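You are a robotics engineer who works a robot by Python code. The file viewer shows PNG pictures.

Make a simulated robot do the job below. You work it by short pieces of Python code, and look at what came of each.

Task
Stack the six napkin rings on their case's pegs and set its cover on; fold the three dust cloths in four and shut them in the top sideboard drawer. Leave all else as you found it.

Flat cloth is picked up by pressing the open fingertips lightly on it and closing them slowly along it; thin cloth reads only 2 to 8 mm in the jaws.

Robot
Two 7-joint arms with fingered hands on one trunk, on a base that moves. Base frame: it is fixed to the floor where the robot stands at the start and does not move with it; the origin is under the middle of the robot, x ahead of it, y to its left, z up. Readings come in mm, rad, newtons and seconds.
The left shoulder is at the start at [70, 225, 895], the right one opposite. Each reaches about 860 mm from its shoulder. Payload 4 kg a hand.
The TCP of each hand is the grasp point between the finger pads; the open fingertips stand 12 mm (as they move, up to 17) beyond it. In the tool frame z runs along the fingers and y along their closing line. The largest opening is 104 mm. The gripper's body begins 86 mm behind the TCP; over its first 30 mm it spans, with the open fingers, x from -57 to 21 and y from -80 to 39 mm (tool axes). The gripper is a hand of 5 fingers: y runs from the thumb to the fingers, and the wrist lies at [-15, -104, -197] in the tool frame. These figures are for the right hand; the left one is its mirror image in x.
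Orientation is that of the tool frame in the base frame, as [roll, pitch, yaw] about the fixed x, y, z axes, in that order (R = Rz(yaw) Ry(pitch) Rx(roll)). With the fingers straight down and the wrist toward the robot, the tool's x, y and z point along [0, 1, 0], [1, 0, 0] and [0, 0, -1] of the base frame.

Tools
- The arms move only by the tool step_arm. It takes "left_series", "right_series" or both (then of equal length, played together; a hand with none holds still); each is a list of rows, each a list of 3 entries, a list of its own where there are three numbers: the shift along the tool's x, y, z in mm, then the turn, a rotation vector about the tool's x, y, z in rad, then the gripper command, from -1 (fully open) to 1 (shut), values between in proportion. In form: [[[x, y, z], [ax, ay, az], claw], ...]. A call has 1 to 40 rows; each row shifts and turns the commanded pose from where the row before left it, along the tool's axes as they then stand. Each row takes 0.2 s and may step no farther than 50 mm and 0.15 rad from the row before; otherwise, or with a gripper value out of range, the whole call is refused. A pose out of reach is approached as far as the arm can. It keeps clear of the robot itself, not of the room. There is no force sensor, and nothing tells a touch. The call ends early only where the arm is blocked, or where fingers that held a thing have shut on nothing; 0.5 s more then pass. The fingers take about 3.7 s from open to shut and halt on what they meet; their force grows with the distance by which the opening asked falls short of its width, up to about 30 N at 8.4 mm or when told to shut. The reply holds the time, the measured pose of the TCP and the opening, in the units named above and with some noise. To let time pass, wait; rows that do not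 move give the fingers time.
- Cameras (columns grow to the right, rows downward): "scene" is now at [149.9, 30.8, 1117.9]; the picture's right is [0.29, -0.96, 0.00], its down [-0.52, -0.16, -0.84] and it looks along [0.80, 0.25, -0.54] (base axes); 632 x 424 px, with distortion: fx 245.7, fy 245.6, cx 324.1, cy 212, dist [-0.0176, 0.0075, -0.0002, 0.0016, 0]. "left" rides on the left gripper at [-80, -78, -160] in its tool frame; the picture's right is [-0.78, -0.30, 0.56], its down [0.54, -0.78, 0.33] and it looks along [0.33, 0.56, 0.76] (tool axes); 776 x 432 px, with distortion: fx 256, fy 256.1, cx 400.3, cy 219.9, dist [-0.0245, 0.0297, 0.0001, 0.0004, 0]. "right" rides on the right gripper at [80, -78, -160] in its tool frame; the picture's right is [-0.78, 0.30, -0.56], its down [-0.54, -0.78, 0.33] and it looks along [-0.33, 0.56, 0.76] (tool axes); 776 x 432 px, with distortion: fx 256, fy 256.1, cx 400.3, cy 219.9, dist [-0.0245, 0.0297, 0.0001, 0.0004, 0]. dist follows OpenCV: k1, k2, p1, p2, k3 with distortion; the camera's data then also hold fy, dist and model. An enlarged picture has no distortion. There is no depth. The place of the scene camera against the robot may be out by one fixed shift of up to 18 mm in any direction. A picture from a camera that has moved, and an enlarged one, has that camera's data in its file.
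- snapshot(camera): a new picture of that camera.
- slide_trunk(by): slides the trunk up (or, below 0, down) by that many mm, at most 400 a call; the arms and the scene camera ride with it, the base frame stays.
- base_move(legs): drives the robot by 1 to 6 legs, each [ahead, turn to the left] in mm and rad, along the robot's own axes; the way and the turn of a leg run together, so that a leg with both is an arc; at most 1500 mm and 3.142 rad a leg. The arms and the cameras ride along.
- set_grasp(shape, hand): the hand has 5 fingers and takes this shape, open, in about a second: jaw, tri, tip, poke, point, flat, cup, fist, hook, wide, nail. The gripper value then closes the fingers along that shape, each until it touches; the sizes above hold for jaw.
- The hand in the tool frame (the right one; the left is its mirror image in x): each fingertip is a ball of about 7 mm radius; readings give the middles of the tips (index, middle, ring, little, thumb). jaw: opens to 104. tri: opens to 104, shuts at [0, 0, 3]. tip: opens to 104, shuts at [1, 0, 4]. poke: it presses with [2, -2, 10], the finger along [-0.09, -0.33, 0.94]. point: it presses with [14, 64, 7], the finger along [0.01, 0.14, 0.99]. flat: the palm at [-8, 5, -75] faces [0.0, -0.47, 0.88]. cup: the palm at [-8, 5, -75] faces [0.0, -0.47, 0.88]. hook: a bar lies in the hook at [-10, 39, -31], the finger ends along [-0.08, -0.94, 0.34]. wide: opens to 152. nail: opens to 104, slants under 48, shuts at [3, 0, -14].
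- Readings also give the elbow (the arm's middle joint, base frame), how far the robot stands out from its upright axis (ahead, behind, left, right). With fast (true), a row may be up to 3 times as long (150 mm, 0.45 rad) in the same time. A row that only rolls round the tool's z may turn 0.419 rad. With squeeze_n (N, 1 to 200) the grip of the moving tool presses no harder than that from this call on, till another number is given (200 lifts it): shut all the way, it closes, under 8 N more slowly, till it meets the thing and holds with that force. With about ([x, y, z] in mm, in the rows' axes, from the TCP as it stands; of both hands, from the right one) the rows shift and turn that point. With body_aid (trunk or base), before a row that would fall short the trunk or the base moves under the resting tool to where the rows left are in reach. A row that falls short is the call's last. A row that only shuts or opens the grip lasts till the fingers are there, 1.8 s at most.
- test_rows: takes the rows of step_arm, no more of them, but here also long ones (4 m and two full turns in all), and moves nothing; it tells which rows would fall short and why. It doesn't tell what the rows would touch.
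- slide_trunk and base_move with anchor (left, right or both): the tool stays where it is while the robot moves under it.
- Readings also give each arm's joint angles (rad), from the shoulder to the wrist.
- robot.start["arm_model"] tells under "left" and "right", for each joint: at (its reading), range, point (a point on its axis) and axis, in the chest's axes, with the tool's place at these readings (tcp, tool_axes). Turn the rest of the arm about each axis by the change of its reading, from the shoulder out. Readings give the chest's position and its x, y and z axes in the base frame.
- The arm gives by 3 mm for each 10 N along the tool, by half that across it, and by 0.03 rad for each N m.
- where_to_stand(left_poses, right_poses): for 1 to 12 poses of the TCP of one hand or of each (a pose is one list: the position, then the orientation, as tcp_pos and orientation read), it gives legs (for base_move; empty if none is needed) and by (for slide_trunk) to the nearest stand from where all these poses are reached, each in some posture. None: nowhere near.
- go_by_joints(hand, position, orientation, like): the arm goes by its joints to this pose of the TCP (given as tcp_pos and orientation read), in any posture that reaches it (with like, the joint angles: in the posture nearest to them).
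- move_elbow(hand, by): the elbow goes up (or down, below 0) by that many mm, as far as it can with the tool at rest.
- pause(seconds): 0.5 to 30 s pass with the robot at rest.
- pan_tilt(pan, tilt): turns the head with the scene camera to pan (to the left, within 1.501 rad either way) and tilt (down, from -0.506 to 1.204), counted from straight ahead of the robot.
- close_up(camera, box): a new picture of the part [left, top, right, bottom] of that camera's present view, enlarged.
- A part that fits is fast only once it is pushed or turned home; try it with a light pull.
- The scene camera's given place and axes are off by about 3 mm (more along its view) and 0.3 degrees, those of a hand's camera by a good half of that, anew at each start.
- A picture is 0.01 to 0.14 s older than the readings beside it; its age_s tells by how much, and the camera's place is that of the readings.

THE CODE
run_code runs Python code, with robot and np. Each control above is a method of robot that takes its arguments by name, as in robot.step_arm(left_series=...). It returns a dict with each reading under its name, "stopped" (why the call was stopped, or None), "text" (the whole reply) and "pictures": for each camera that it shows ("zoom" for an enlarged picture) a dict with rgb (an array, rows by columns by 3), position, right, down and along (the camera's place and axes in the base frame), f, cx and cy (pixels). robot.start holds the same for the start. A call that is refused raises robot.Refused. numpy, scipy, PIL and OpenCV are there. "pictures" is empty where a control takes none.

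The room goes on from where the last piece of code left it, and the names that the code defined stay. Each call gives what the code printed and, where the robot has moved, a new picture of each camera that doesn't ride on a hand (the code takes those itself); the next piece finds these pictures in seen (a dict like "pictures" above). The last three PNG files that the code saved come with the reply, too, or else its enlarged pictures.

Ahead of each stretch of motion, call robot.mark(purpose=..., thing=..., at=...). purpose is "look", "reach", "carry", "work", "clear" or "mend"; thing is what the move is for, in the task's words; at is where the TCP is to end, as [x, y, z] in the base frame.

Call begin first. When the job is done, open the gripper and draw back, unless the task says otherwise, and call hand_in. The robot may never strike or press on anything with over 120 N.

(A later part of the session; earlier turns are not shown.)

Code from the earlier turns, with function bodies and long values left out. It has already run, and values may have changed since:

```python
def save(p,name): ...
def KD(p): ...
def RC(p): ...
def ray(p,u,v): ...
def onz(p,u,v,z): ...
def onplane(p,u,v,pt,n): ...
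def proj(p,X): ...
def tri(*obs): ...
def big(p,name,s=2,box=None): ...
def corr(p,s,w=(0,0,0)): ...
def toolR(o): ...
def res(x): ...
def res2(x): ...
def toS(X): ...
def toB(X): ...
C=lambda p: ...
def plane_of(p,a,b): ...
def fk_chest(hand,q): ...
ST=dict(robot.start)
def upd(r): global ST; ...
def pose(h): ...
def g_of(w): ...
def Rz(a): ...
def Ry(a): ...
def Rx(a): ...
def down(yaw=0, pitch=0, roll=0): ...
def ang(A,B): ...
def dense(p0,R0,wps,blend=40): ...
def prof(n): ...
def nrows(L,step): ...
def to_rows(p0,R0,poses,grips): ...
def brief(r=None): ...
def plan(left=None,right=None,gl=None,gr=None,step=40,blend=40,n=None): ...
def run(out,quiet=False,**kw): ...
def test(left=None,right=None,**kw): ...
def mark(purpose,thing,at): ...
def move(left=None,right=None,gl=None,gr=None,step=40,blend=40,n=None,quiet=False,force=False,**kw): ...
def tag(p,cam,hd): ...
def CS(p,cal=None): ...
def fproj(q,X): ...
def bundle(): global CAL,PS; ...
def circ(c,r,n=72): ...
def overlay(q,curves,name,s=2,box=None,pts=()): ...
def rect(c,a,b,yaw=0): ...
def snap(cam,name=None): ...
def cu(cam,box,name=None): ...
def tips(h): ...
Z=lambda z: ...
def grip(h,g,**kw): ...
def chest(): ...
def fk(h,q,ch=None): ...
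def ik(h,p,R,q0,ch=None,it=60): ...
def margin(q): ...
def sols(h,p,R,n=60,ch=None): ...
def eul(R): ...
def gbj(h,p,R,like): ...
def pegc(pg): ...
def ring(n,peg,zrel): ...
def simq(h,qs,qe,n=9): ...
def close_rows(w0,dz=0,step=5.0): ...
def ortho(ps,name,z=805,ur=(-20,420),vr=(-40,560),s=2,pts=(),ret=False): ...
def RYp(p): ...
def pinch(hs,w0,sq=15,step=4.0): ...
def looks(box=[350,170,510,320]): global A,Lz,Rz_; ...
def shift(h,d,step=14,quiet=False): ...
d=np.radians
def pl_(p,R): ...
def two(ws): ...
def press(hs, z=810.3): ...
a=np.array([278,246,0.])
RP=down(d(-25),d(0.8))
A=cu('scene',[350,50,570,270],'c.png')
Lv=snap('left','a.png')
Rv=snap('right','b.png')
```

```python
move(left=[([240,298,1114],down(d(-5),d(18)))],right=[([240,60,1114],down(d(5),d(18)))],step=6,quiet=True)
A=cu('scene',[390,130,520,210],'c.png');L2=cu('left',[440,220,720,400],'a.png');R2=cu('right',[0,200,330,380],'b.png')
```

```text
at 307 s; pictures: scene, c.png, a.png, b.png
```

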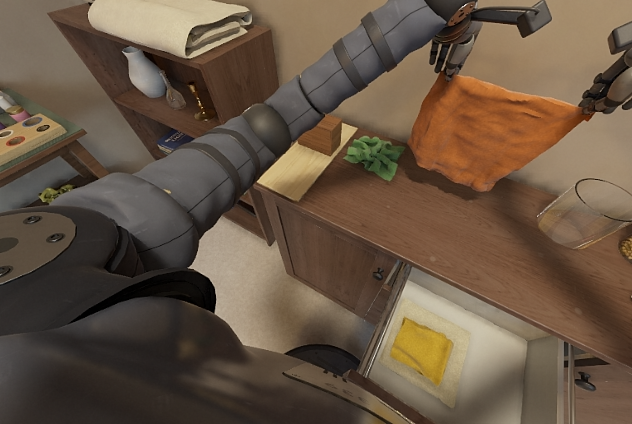

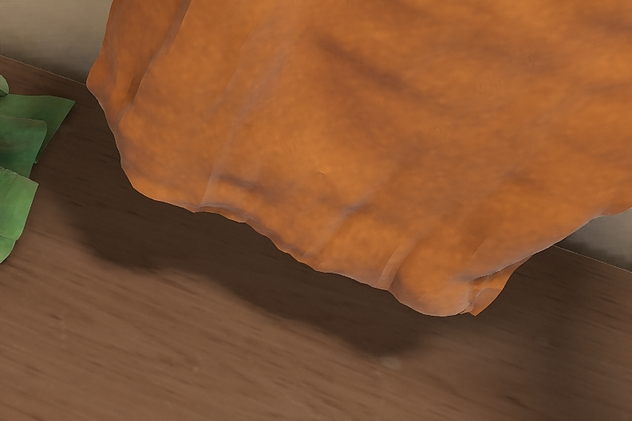

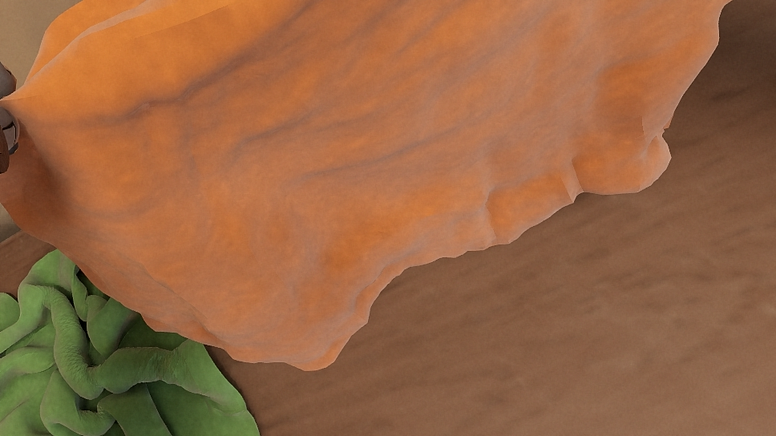

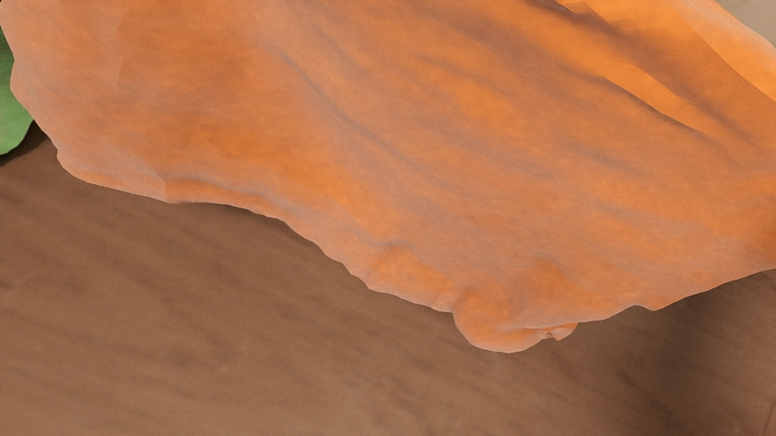

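```python
def both(ws,vl,vr,yl=-5,yr=5):
    return dict(left=[([w[0],vl,w[1]],down(d(yl),d(w[2]))) for w in ws],right=[([w[0],vr,w[1]],down(d(yr),d(w[2]))) for w in ws])
mark('work','orange dust cloth',[290,296,1000])
move(**both([(90,1100,22),(70,1060,20),(150,985,14),(310,975,14)],296,58),step=24,blend=25,quiet=True)
print(ST['left_width'],ST['right_width'])
A=cu('scene',[370,110,550,260],'c.png');Lv=snap('left','a.png');Rv=snap('right','b.png')
```

```text
5.7 7.2
at 312 s; pictures: scene, c.png, a.png, b.png
```

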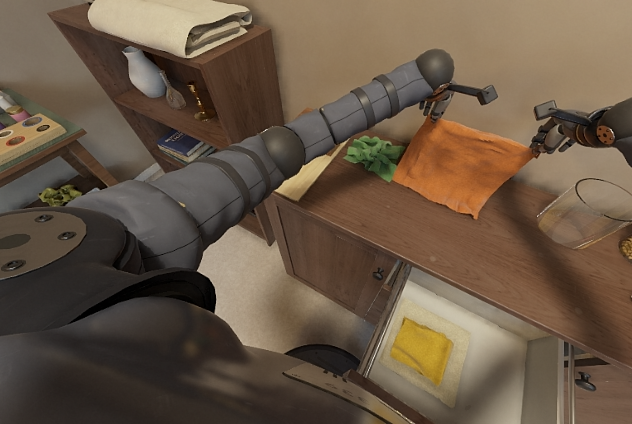

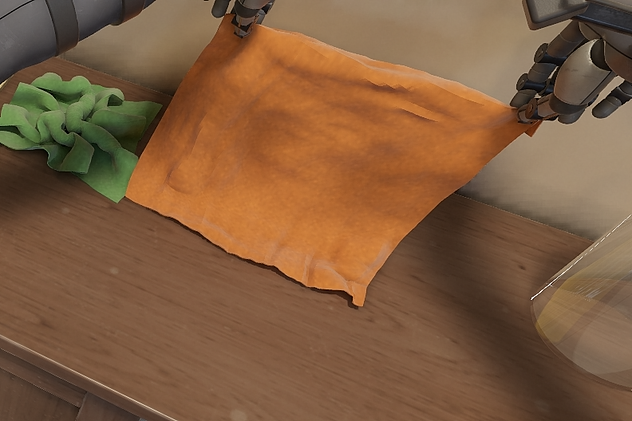

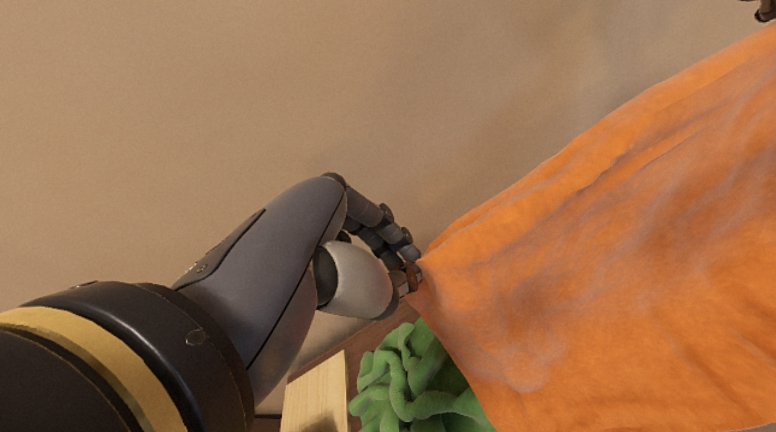

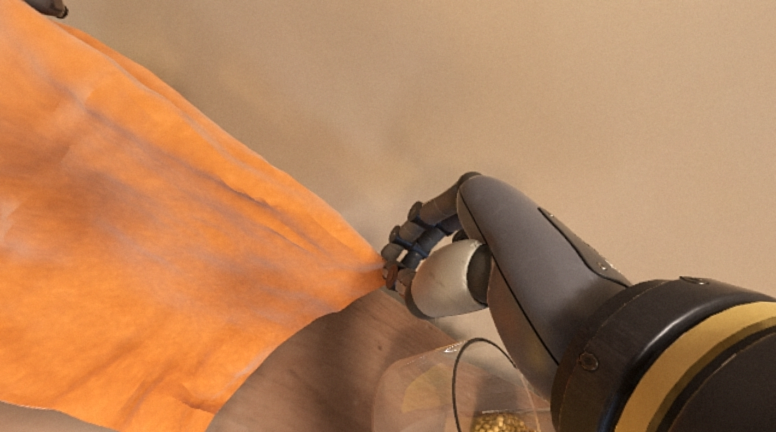

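```python
A1=cu('scene',[385,160,445,205],'a.png');A2=cu('scene',[440,185,495,225],'b.png')
ortho([A],'c.png',ur=(150,330),vr=(20,370),s=3.5)
```

```text
at 312 s; pictures: a.png, b.png, c.png
```

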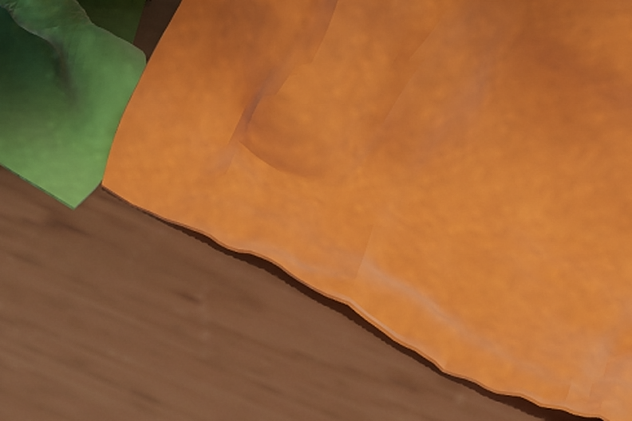

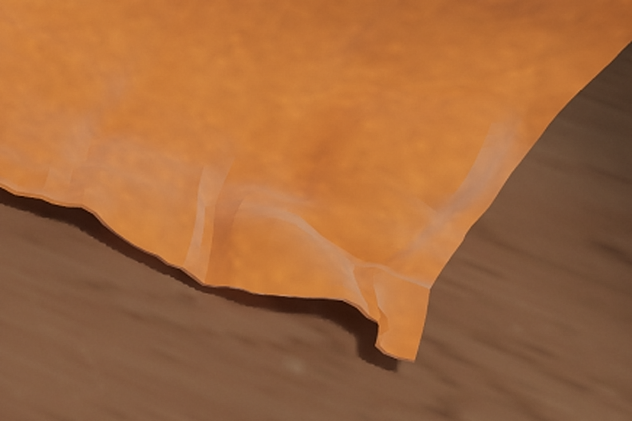

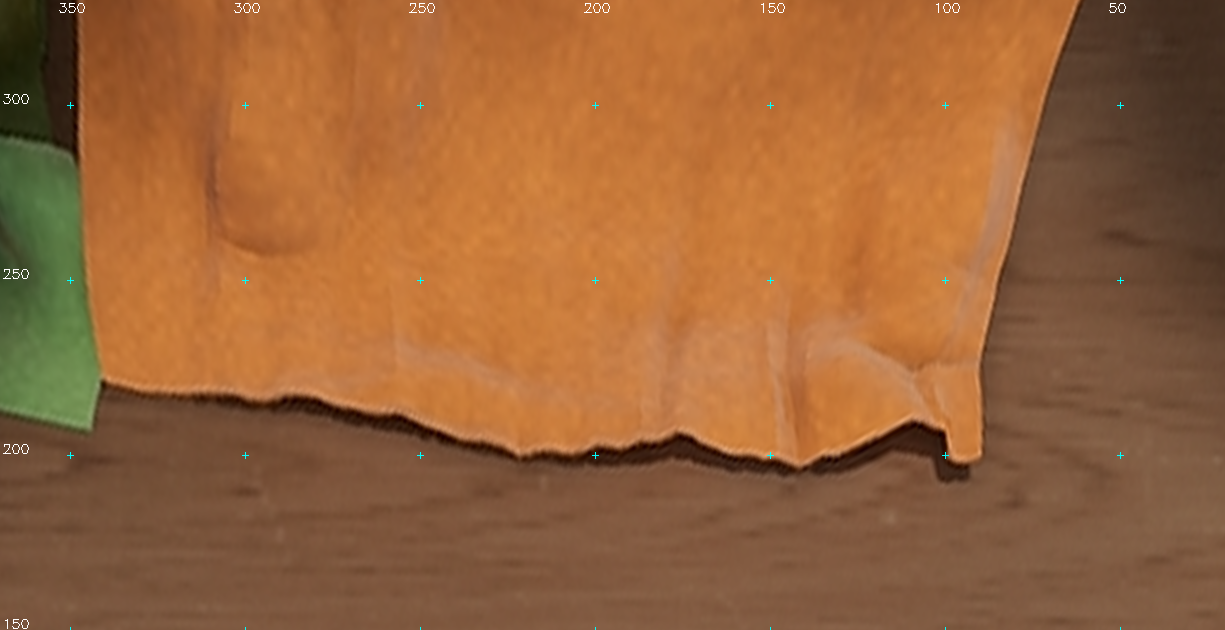

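```python
mark('work','orange dust cloth',[70,284,940])
move(**both([(275,1060,18),(255,1098,18)],284,46),step=22,quiet=True)
A0=cu('scene',[390,120,540,220],'a.png')
move(**both([(228,1058,16),(75,938,5)],284,46),step=18,quiet=True)
A=cu('scene',[350,140,540,300],'c.png');Lv=snap('left');Rv=snap('right')
ortho([A,Lv,Rv],'b.png',ur=(20,280),vr=(0,350),s=1.5)
```

```text
at 319 s; pictures: scene, a.png, c.png, b.png
```

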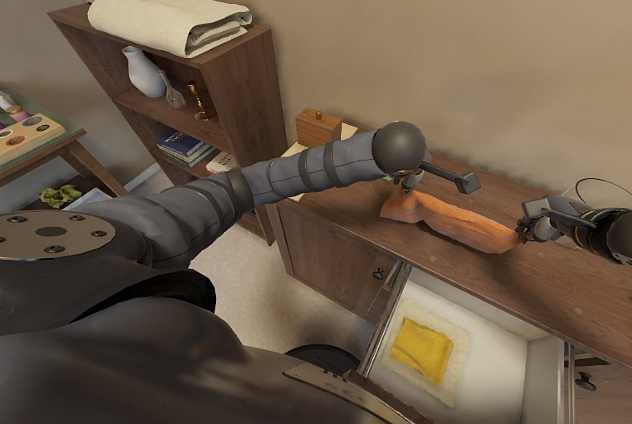

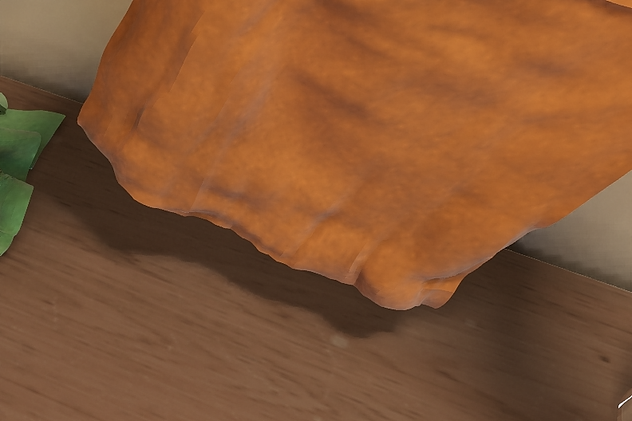

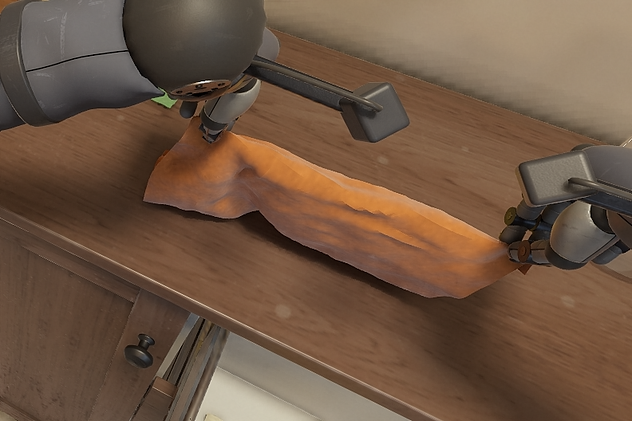

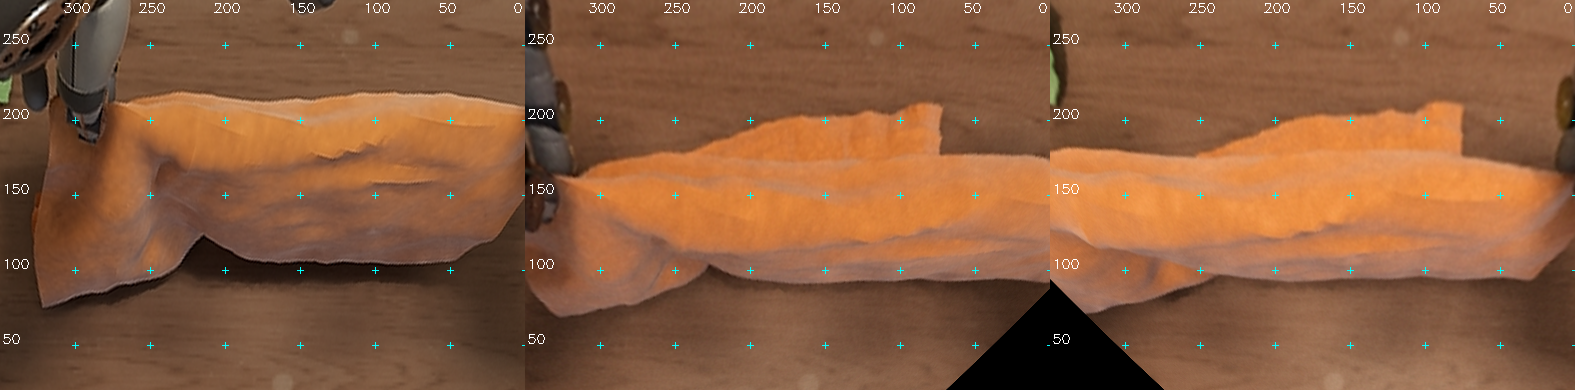

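```python
move(left=[([22,300,897],down(d(-5),0))],right=[([52,64,915],down(d(5),0))],step=14,quiet=True)
A=cu('scene',[350,150,540,310],'c.png');Lv=snap('left');Rv=snap('right','a.png')
ortho([A,Lv,Rv],'b.png',ur=(-10,250),vr=(0,370),s=1.45)
```

```text
at 321 s; pictures: scene, c.png, a.png, b.png
```

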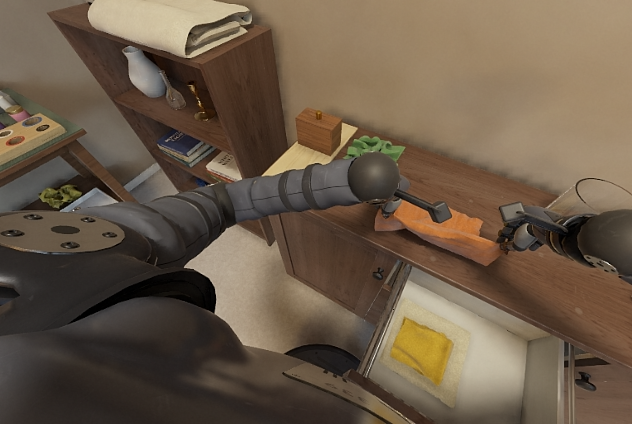

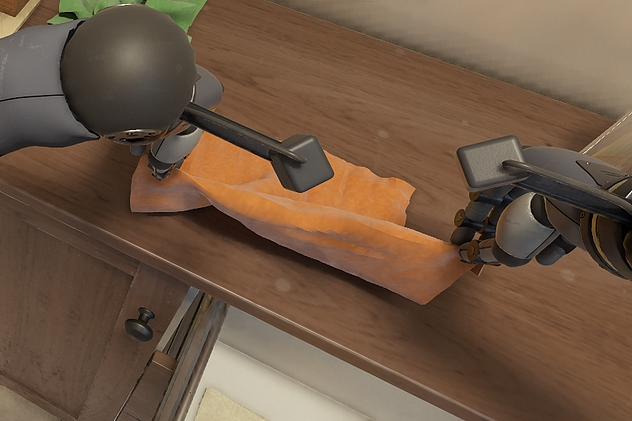

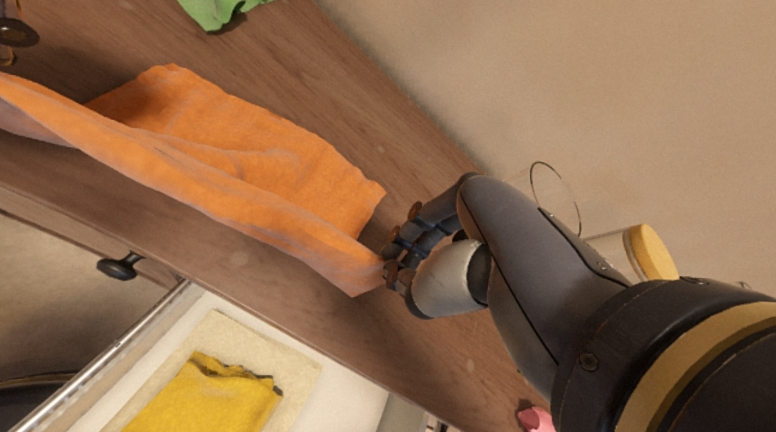

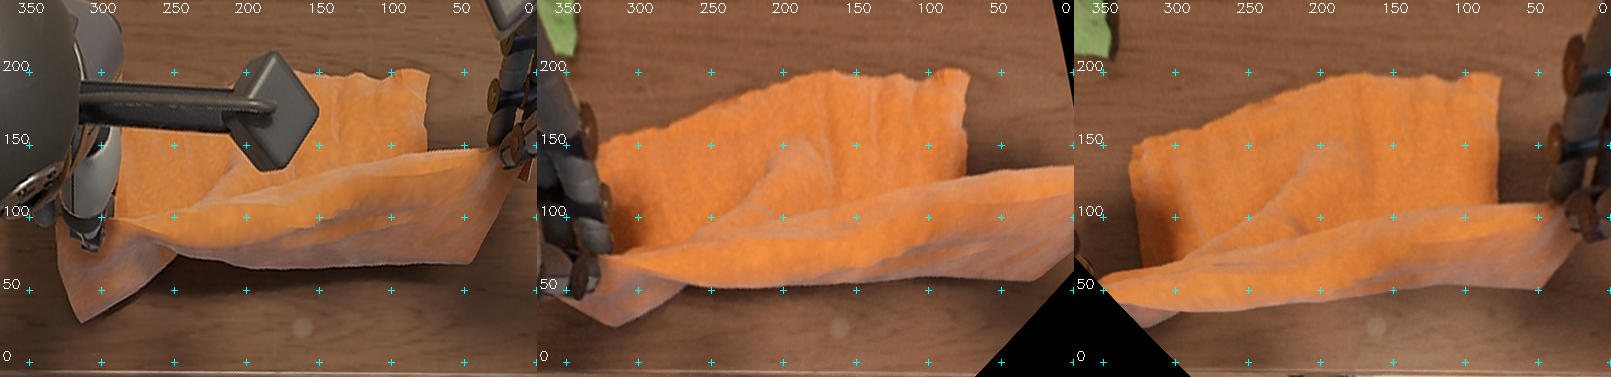

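```python
def both2(ws,vl,vr,dzl=-22,yl=-3,yr=4):
    return dict(left=[([w[0],vl,w[1]+dzl],down(d(yl),d(w[2]))) for w in ws],right=[([w[0],vr,w[1]],down(d(yr),d(w[2]))) for w in ws])
mark('mend','orange dust cloth',[55,282,895])
move(**both2([(130,1030,10),(230,1092,15),(342,1092,15)],280,42),step=28,blend=40,quiet=True)
move(**both2([(320,1050,12),(245,985,8),(112,972,3),(52,915,0)],281,43),step=20,blend=25,quiet=True)
print(ST['left_width'],ST['right_width'])
A=cu('scene',[350,150,540,310],'c.png');Lv=snap('left');Rv=snap('right','a.png')
ortho([A,Lv,Rv],'b.png',ur=(-10,270),vr=(0,370),s=1.45)
```

```text
5.7 7.2
at 330 s; pictures: scene, c.png, a.png, b.png
```

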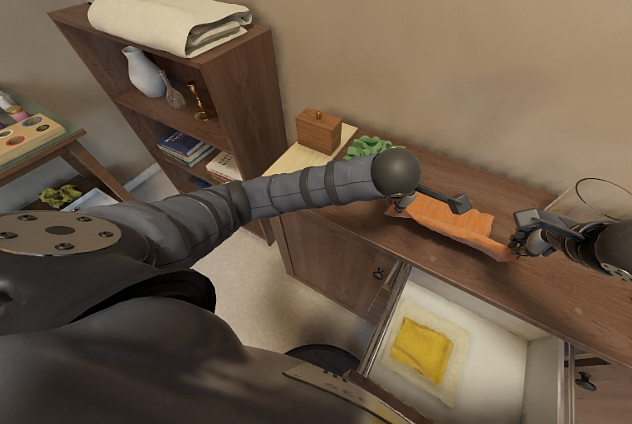

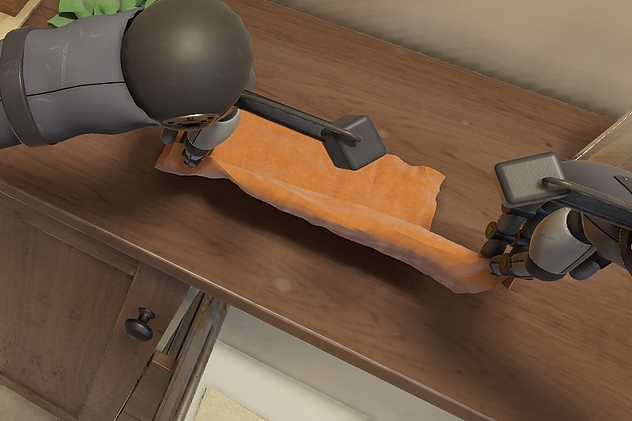

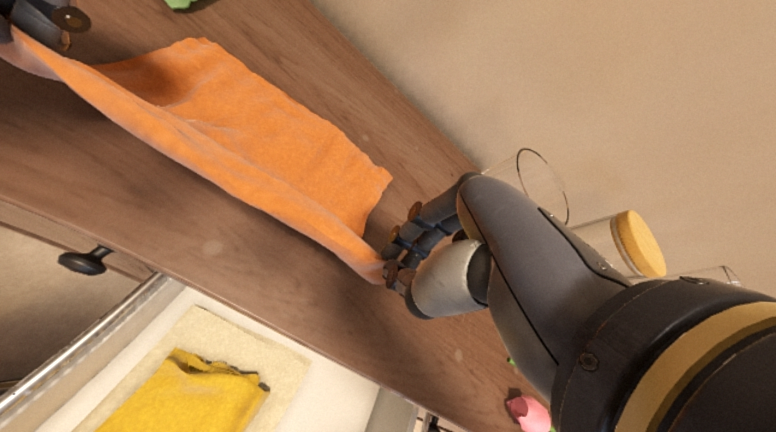

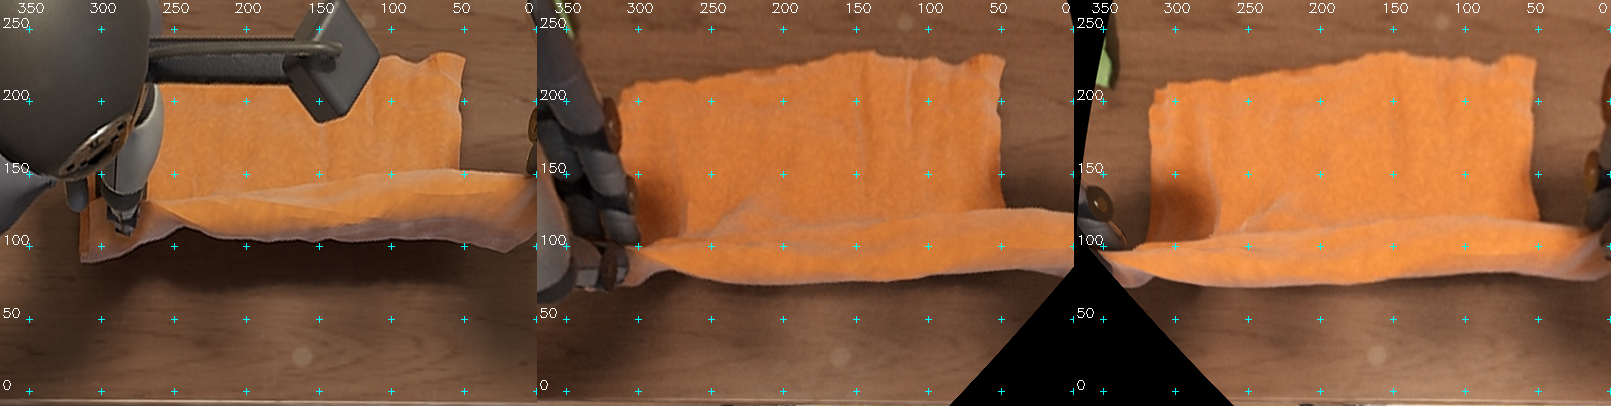

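```python
mark('work','orange dust cloth',[180,297,817])
R1_,R2_=down(d(-5)),down(d(2))
pl=[([58,286,880],R1_),([118,293,876],R1_),([162,297,850],R1_),([181,298,818],R1_)]
pr=[([72,50,903],R2_),([142,58,898],R2_),([195,64,860],R2_),([214,66,818],R2_)]
move(left=pl,right=pr,step=16,blend=10,quiet=True)
A=cu('scene',[360,140,540,290],'c.png');Lv=snap('left');Rv=snap('right','a.png')
ortho([A,Lv,Rv],'b.png',ur=(40,280),vr=(0,370),s=1.45)
```

```text
at 334 s; pictures: scene, c.png, a.png, b.png
```

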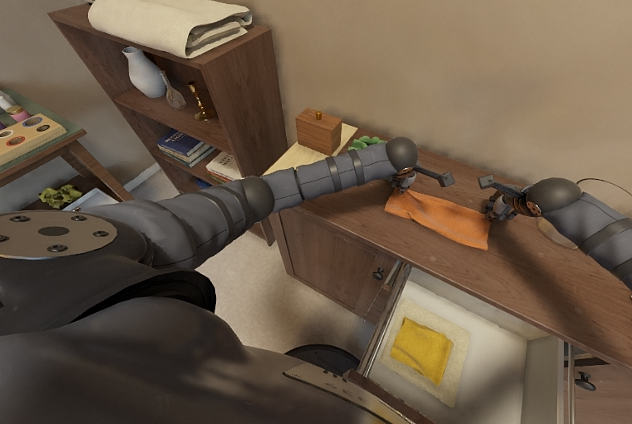

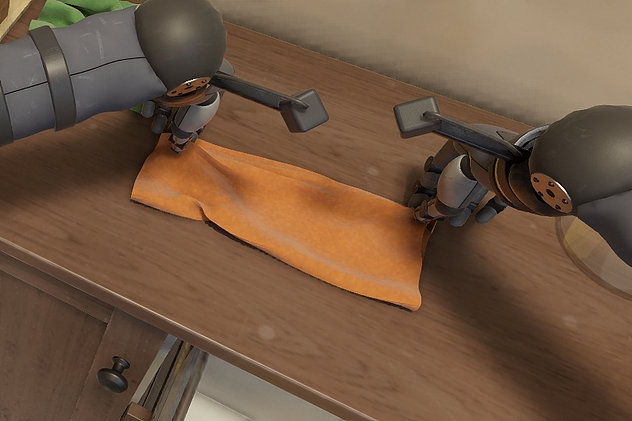

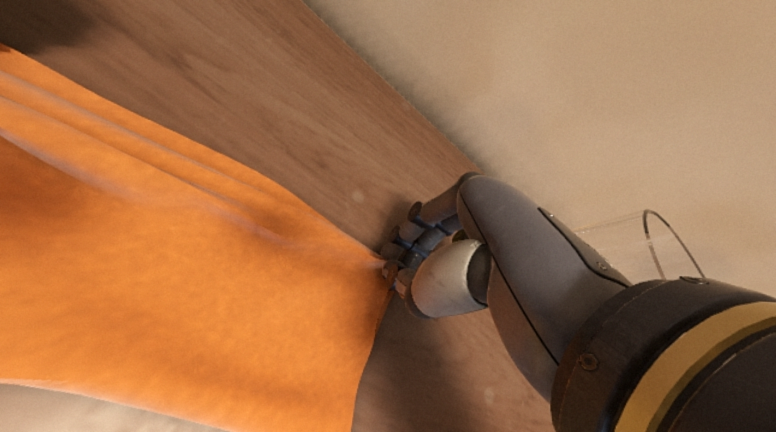

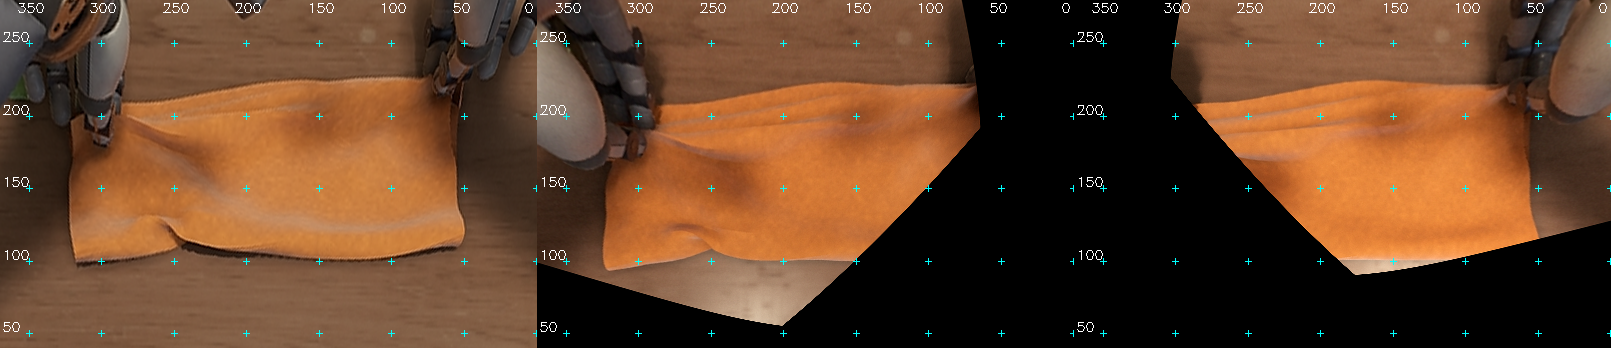

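```python
mark('clear','orange dust cloth',[130,280,900])
lrows=[[[0,0,2.5],[0,0,0],1.0]]+[[[0,3,0],[0,0,0],g_of(w)] for w in(14,20,26,32)]
rrows=[[[0,0,0],[0,0,0],1.0]]+[[[0,0,0],[0,0,0],g_of(20)]]*4
run({'left_series':lrows,'right_series':rrows},quiet=True)
pl,_=pose('left');pr,_=pose('right')
move(left=[(pl+Z(45),R1_),([130,330,920],down(d(-65)))],right=[(pr+Z(45),R2_),([215,70,920],down(d(65)))],gl=g_of(42),gr=g_of(42),step=35,blend=20,quiet=True)
A=cu('scene',[360,150,540,290],'c.png');Lv=snap('left');Rv=snap('right','a.png')
ortho([A,Lv,Rv],'b.png',z=808,ur=(40,280),vr=(0,370),s=1.45)
```

```text
at 338 s; pictures: scene, c.png, a.png, b.png
```

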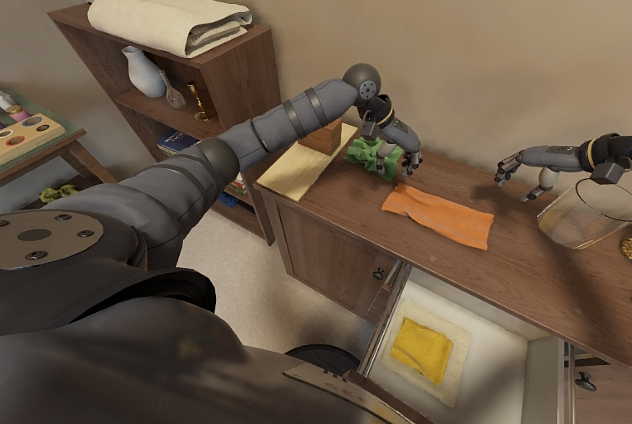

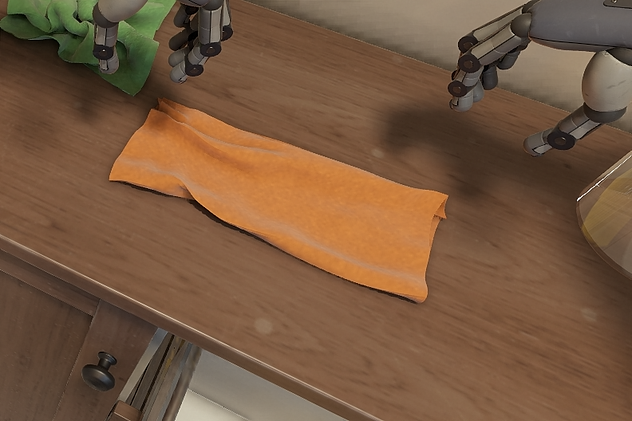

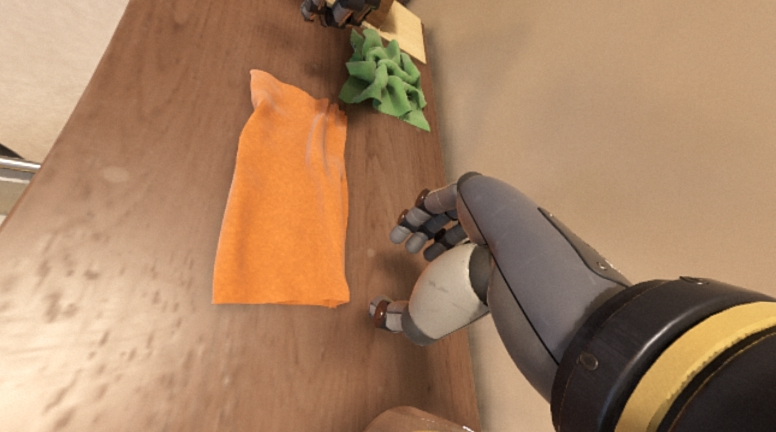

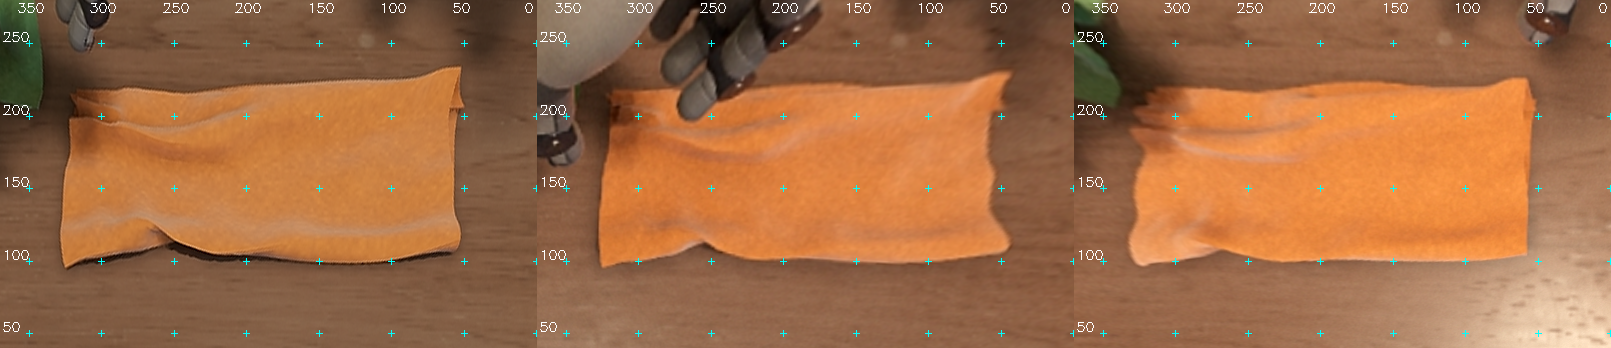

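```python
cu('scene',[465,195,510,230],'a.png');cu('scene',[380,172,430,212],'b.png');cu('right',[230,60,380,320],'c.png');
```

```text
at 338 s; pictures: a.png, b.png, c.png
```

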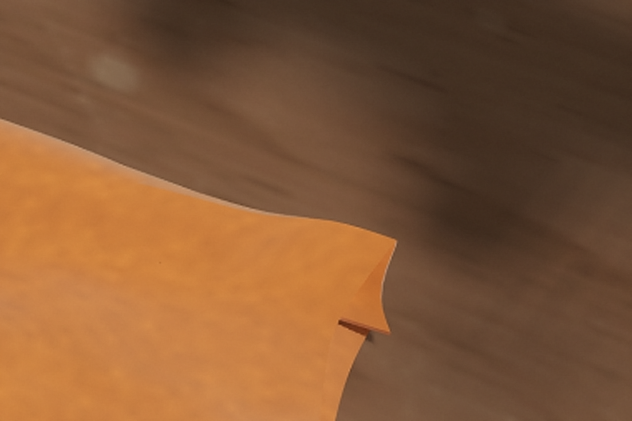

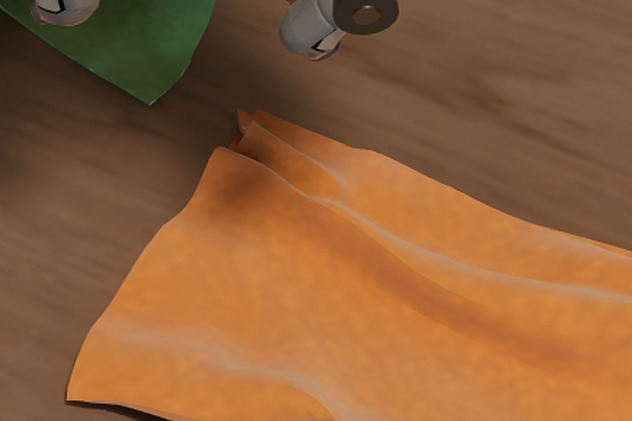

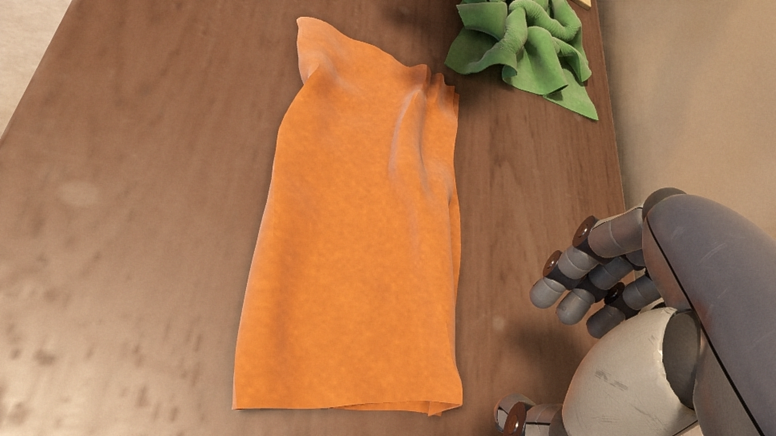

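```python
RL9=down(-np.pi/2,d(0.8)); RR9=down(np.pi/2,d(0.8))
a=np.array([110,190.,0]);b=np.array([203,187.,0])
mark('reach','orange dust cloth',a+Z(812))
move(left=[(a+[0,20,870],RL9),(a+Z(835),RL9)],right=[(b+[2,-20,870],RR9),(b+Z(835),RR9)],step=28,blend=20,quiet=True)
move(left=[(a+Z(811),RL9)],right=[(b+Z(811),RR9)],step=9,quiet=True)
print(pose('left')[0],pose('right')[0])
pinch(['left','right'],42,sq=18)
A=cu('scene',[360,150,520,280],'c.png');cu('right',[300,190,480,350],'b.png');cu('left',[330,180,510,340],'a.png');
```

```text
[109.536 190.009 813.4  ] [203.43  187.086 814.   ]
left [109.6 190.  813.3] w 11.8 [[-4.6, 12.4, 2.7], [11.0, 12.7, 3.6], [26.7, 8.5, 0.0], [42.7, 11.7, -11.0], [0.5, -2.4, -0.6]]
right [203.6 187.8 813.7] w 11.4 [[7.0, 12.2, 3.9], [-9.3, 13.0, 2.2], [-28.4, 8.7, -0.6], [-42.8, 11.3, -12.2], [1.0, -2.2, -1.7]]
at 345 s; pictures: scene, c.png, b.png, a.png
```

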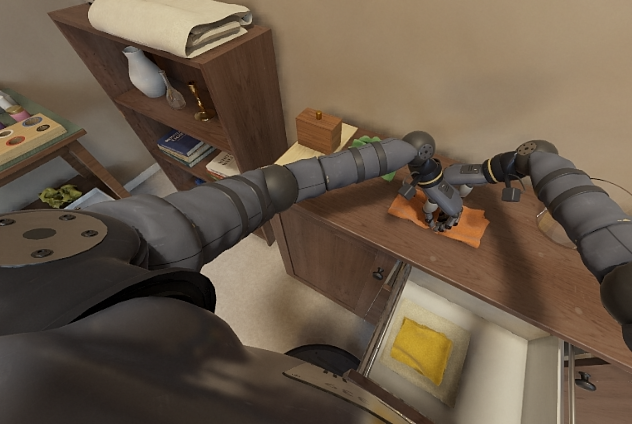

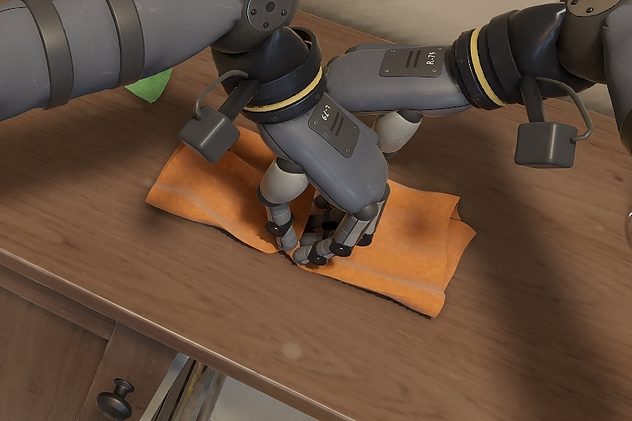

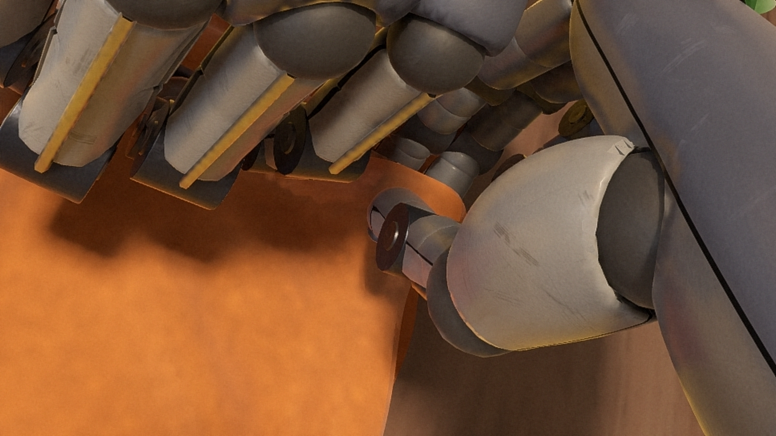

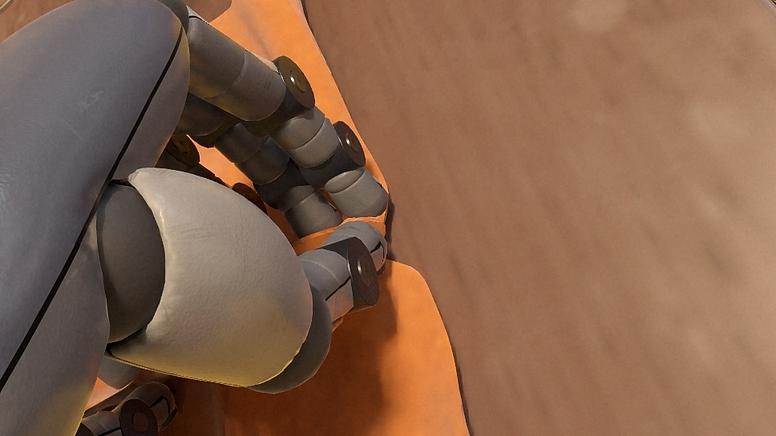

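```python
mark('work','orange dust cloth',a+Z(950))
move(left=[(a+Z(875),RL9)],right=[(b+Z(875),RR9)],step=14,quiet=True);print(ST['left_width'],ST['right_width'])
Rv=cu('right',[150,200,450,430],'a.png');Lv=cu('left',[300,180,560,430],'b.png');A=cu('scene',[380,160,500,260],'c.png')
```

```text
3.0 9.1
at 347 s; pictures: scene, a.png, b.png, c.png
```

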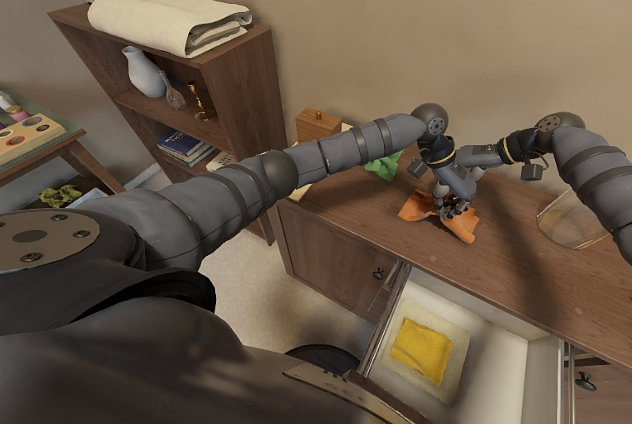

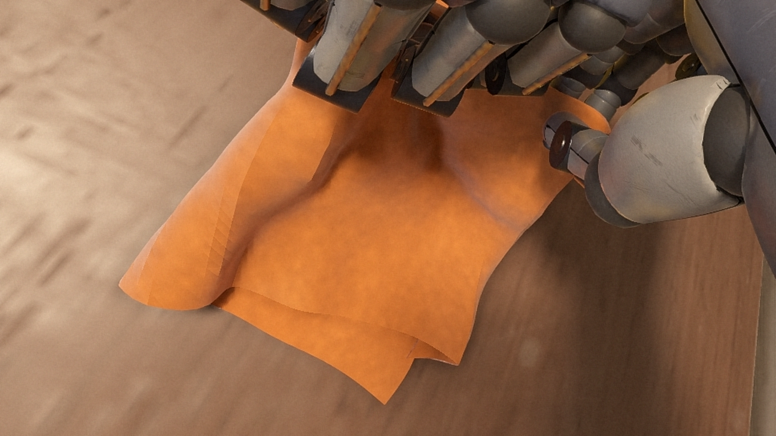

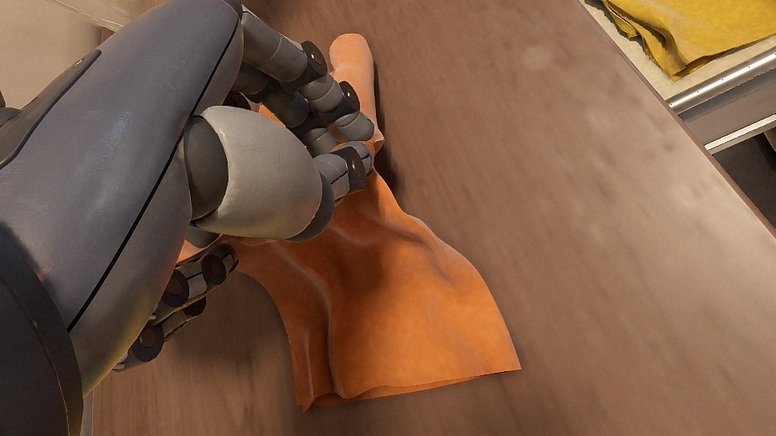

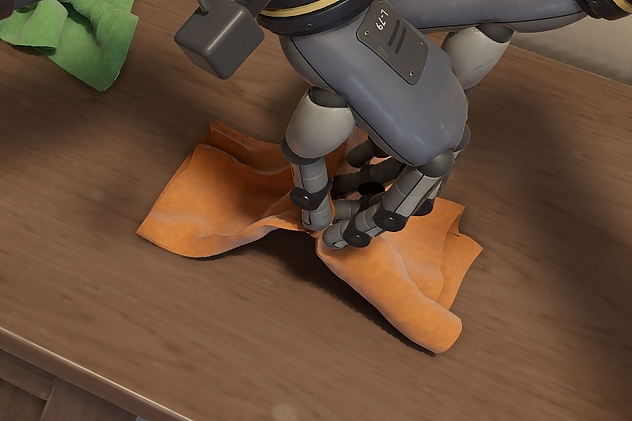

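```python
print('R bottom',tri((CS(A),483,247),(CS(Rv),386,404)),'R top',tri((CS(A),464,207),(CS(Rv),459,365)))
print('L',tri((CS(A),215,121),(CS(Lv),303,411)))
print('crease ends',tri((CS(A),137,232),(CS(Lv),521,370)),tri((CS(A),440,352),(CS(Rv),120,285)))
```

```text
R bottom (array([200.556,  84.226, 808.543]), [0.1, 0.1]) R top (array([219.546, 103.054, 816.414]), [0.1, 0.1])
L (array([197.473, 267.134, 829.038]), [1.6, 1.6])
crease ends (array([ 98.86 , 280.513, 810.967]), [0.8, 0.8]) (array([103.862,  93.883, 813.787]), [0.9, 0.9])
at 347 s; pictures: none, as the robot has not moved
```

```python
c1=CS(cu('scene',[360,150,520,280]));c2=CS(cu('scene',[360,140,520,280]))
print('yellow bottom corner pinch',onz(c1,473,235,806),'z845',onz(c1,463,233,806),'z890',onz(c2,417,237,806))
print('yellow top corner pinch',onz(c1,456,219,812),'z845',onz(c1,447,215,812),'z890',onz(c2,400,222,812))
print('orange bottom at pinch',onz(c1,476,232,806),onz(c1,462,197,815))
cu('scene',[385,310,465,392],'a.png'); cu('left',[480,110,680,260],'b.png');
```

```text
yellow bottom corner pinch [201.921  60.343 806.   ] z845 [199.857  67.84  806.   ] z890 [194.523  97.164 806.   ]
yellow top corner pinch [205.83   77.333 812.   ] z845 [206.319  84.513 812.   ] z890 [198.124 115.411 812.   ]
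orange bottom at pinch [206.326  58.659 806.   ] [229.065  77.808 815.   ]
at 347 s; pictures: a.png, b.png
```

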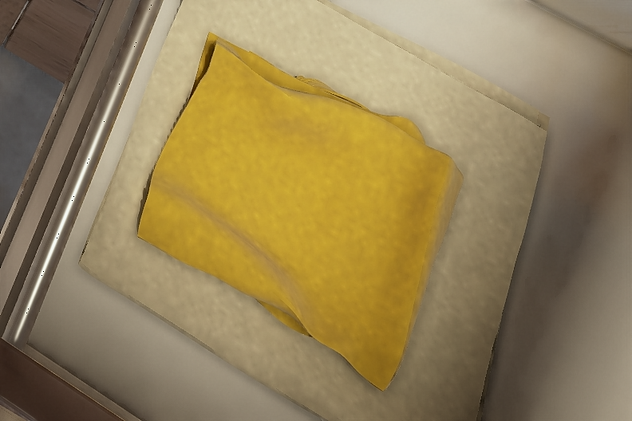

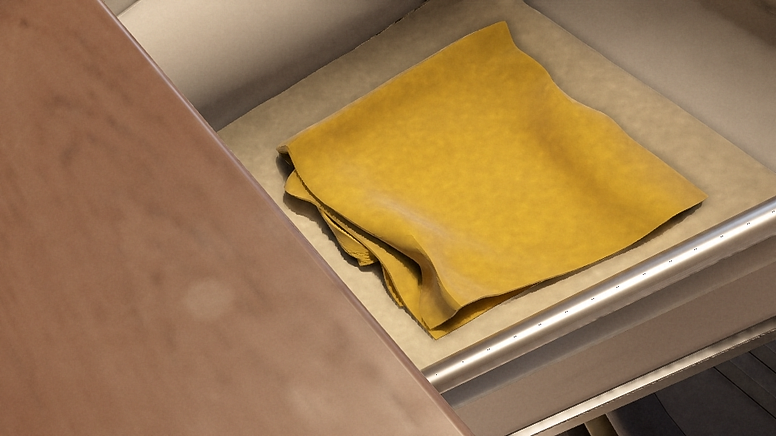

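```python
q=CS(cu('scene',[385,310,465,392])); ql=CS(cu('left',[480,110,680,260]))
print('yellow lower far end',tri((q,297,78),(ql,365,266)),'upper corner',tri((q,210,33),(ql,436,338)),'top corner',tri((q,218,41),(ql,460,308)),'crease near',tri((q,387,389),(ql,505,22)))
def chest_at(dh,dz=0):
    c,Rc=chest(); return c+[0,0,dz],Rz(dh)@Rc
for dh,dz in[(0,0),(0,-90),(-0.25,0),(-0.25,-60)]:
    for h,p,R in[('left',[-173,-150,598],down(d(-98),d(30))),('right',[-80,-150,598],down(d(90),d(-30))),('left',[-173,-10,745],down(d(-95),d(10)))]:
        q_,e=ik(h,np.array(p,float),R,[.55,0,-1.5,1.2,1,-.75,-.7] if h=='left' else [.56,.9,-1.4,1.5,1.7,-.56,-1.3],chest_at(dh,dz),200); print(dh,dz,h,q_.round(2),round(e,4),round(margin(q_),2),fk(h,q_,chest_at(dh,dz))[2][3].round())
```

```text
yellow lower far end (array([-59.162,  90.774, 584.438]), [0.4, 0.4]) upper corner (array([-60.877, 142.244, 584.704]), [0.7, 0.7]) top corner (array([-71.751, 141.541, 610.193]), [1.3, 1.3]) crease near (array([-182.882,   16.395,  603.417]), [2.2, 2.2])
0 0 left [ 0.48 -0.4  -0.97  0.03  2.04 -0.66 -2.36] 0.618 0.0 [-231.  309.  922.]
0 0 right [ 0.76  1.03 -1.66  1.51  1.23 -0.72 -0.95] 0.0 0.91 [-239. -270. 1044.]
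0 0 left [ 0.6  -0.01 -1.44  1.59  0.79 -0.86 -0.26] 0.0 0.4 [-192.  432.  909.]
0 -90 left [ 0.48 -0.4  -1.38  0.74  1.72 -0.46 -1.48] 0.0182 0.0 [-238.  306.  830.]
0 -90 right [ 0.87  1.21 -1.6   1.79  1.24 -0.9  -0.9 ] 0.0 0.72 [-263. -299. 1002.]
0 -90 left [ 0.69 -0.03 -1.36  1.78  0.8  -1.07 -0.13] 0.0 0.37 [-168.  424.  839.]
-0.25 0 left [ 0.45 -0.4  -1.06  0.34  2.16 -0.52 -2.18] 0.0378 0.0 [-226.  254.  917.]
-0.25 0 right [ 0.88  0.72 -1.67  1.33  1.26 -0.87 -1.1 ] 0.0001 0.9 [-282. -255. 1012.]
-0.25 0 left [ 0.54  0.21 -1.34  1.77  0.63 -0.87 -0.08] 0.0 0.61 [-148.  435.  902.]
-0.25 -60 left [ 0.48 -0.19 -1.31  0.89  1.76 -0.33 -1.45] 0.0 0.21 [-198.  313.  838.]
-0.25 -60 right [ 0.97  0.83 -1.66  1.53  1.26 -0.98 -1.02] 0.0 0.91 [-292. -279.  983.]
-0.25 -60 left [ 0.61  0.2  -1.3   1.9   0.66 -1.02  0.01] 0.0 0.6 [-130.  428.  855.]
at 347 s; pictures: 590_zoom.png, 591_zoom.png
```

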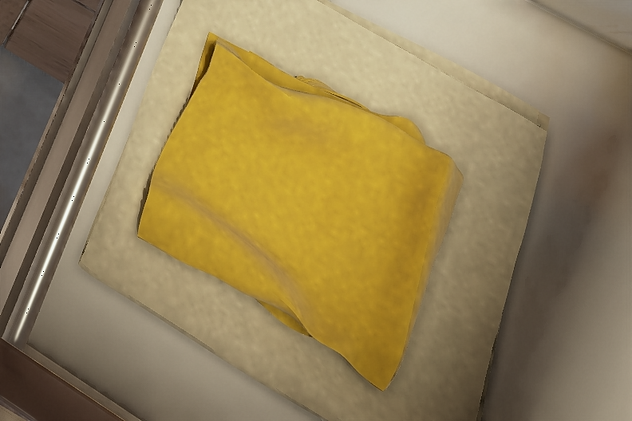

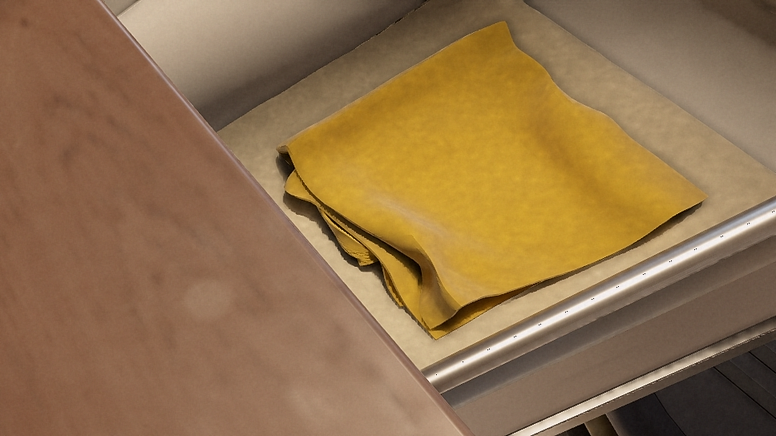

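```python
mark('carry','orange dust cloth',[-173,-150,598])
move(left=[(a+Z(962),RL9),([-122,172,965],down(d(-80)))],right=[(b+Z(962),RR9),([-31,186,965],down(d(100)))],step=24,blend=35,quiet=True)
A0=cu('scene',[380,200,520,340],'a.png')
r=upd(robot.base_move(legs=[[0,-0.35]]))
r=upd(robot.slide_trunk(by=-50)); brief(r)
Rv=snap('right','b.png');Lv=snap('left','c.png')
```

```text
left [-160.1   63.4  913.4] z [ 0.009  0.002 -1.   ] y [-0.177 -0.984 -0.004] w 2.7 q [0.965, 0.33, -1.082, 2.265, 1.073, -1.492, 0.239] elb [-25. 412. 957.]
right [-69.6  45.  915.7] z [ 0.002  0.001 -1.   ] y [0.178 0.984 0.002] w 9.1 q [1.265, 0.716, -1.257, 1.986, 1.721, -1.196, -0.538] elb [-281. -285. 1057.]
t 355.1 base [-446.4  226.1] -0.331 chest z 1129.9 stopped None
at 357 s; pictures: scene, a.png, b.png, c.png
```

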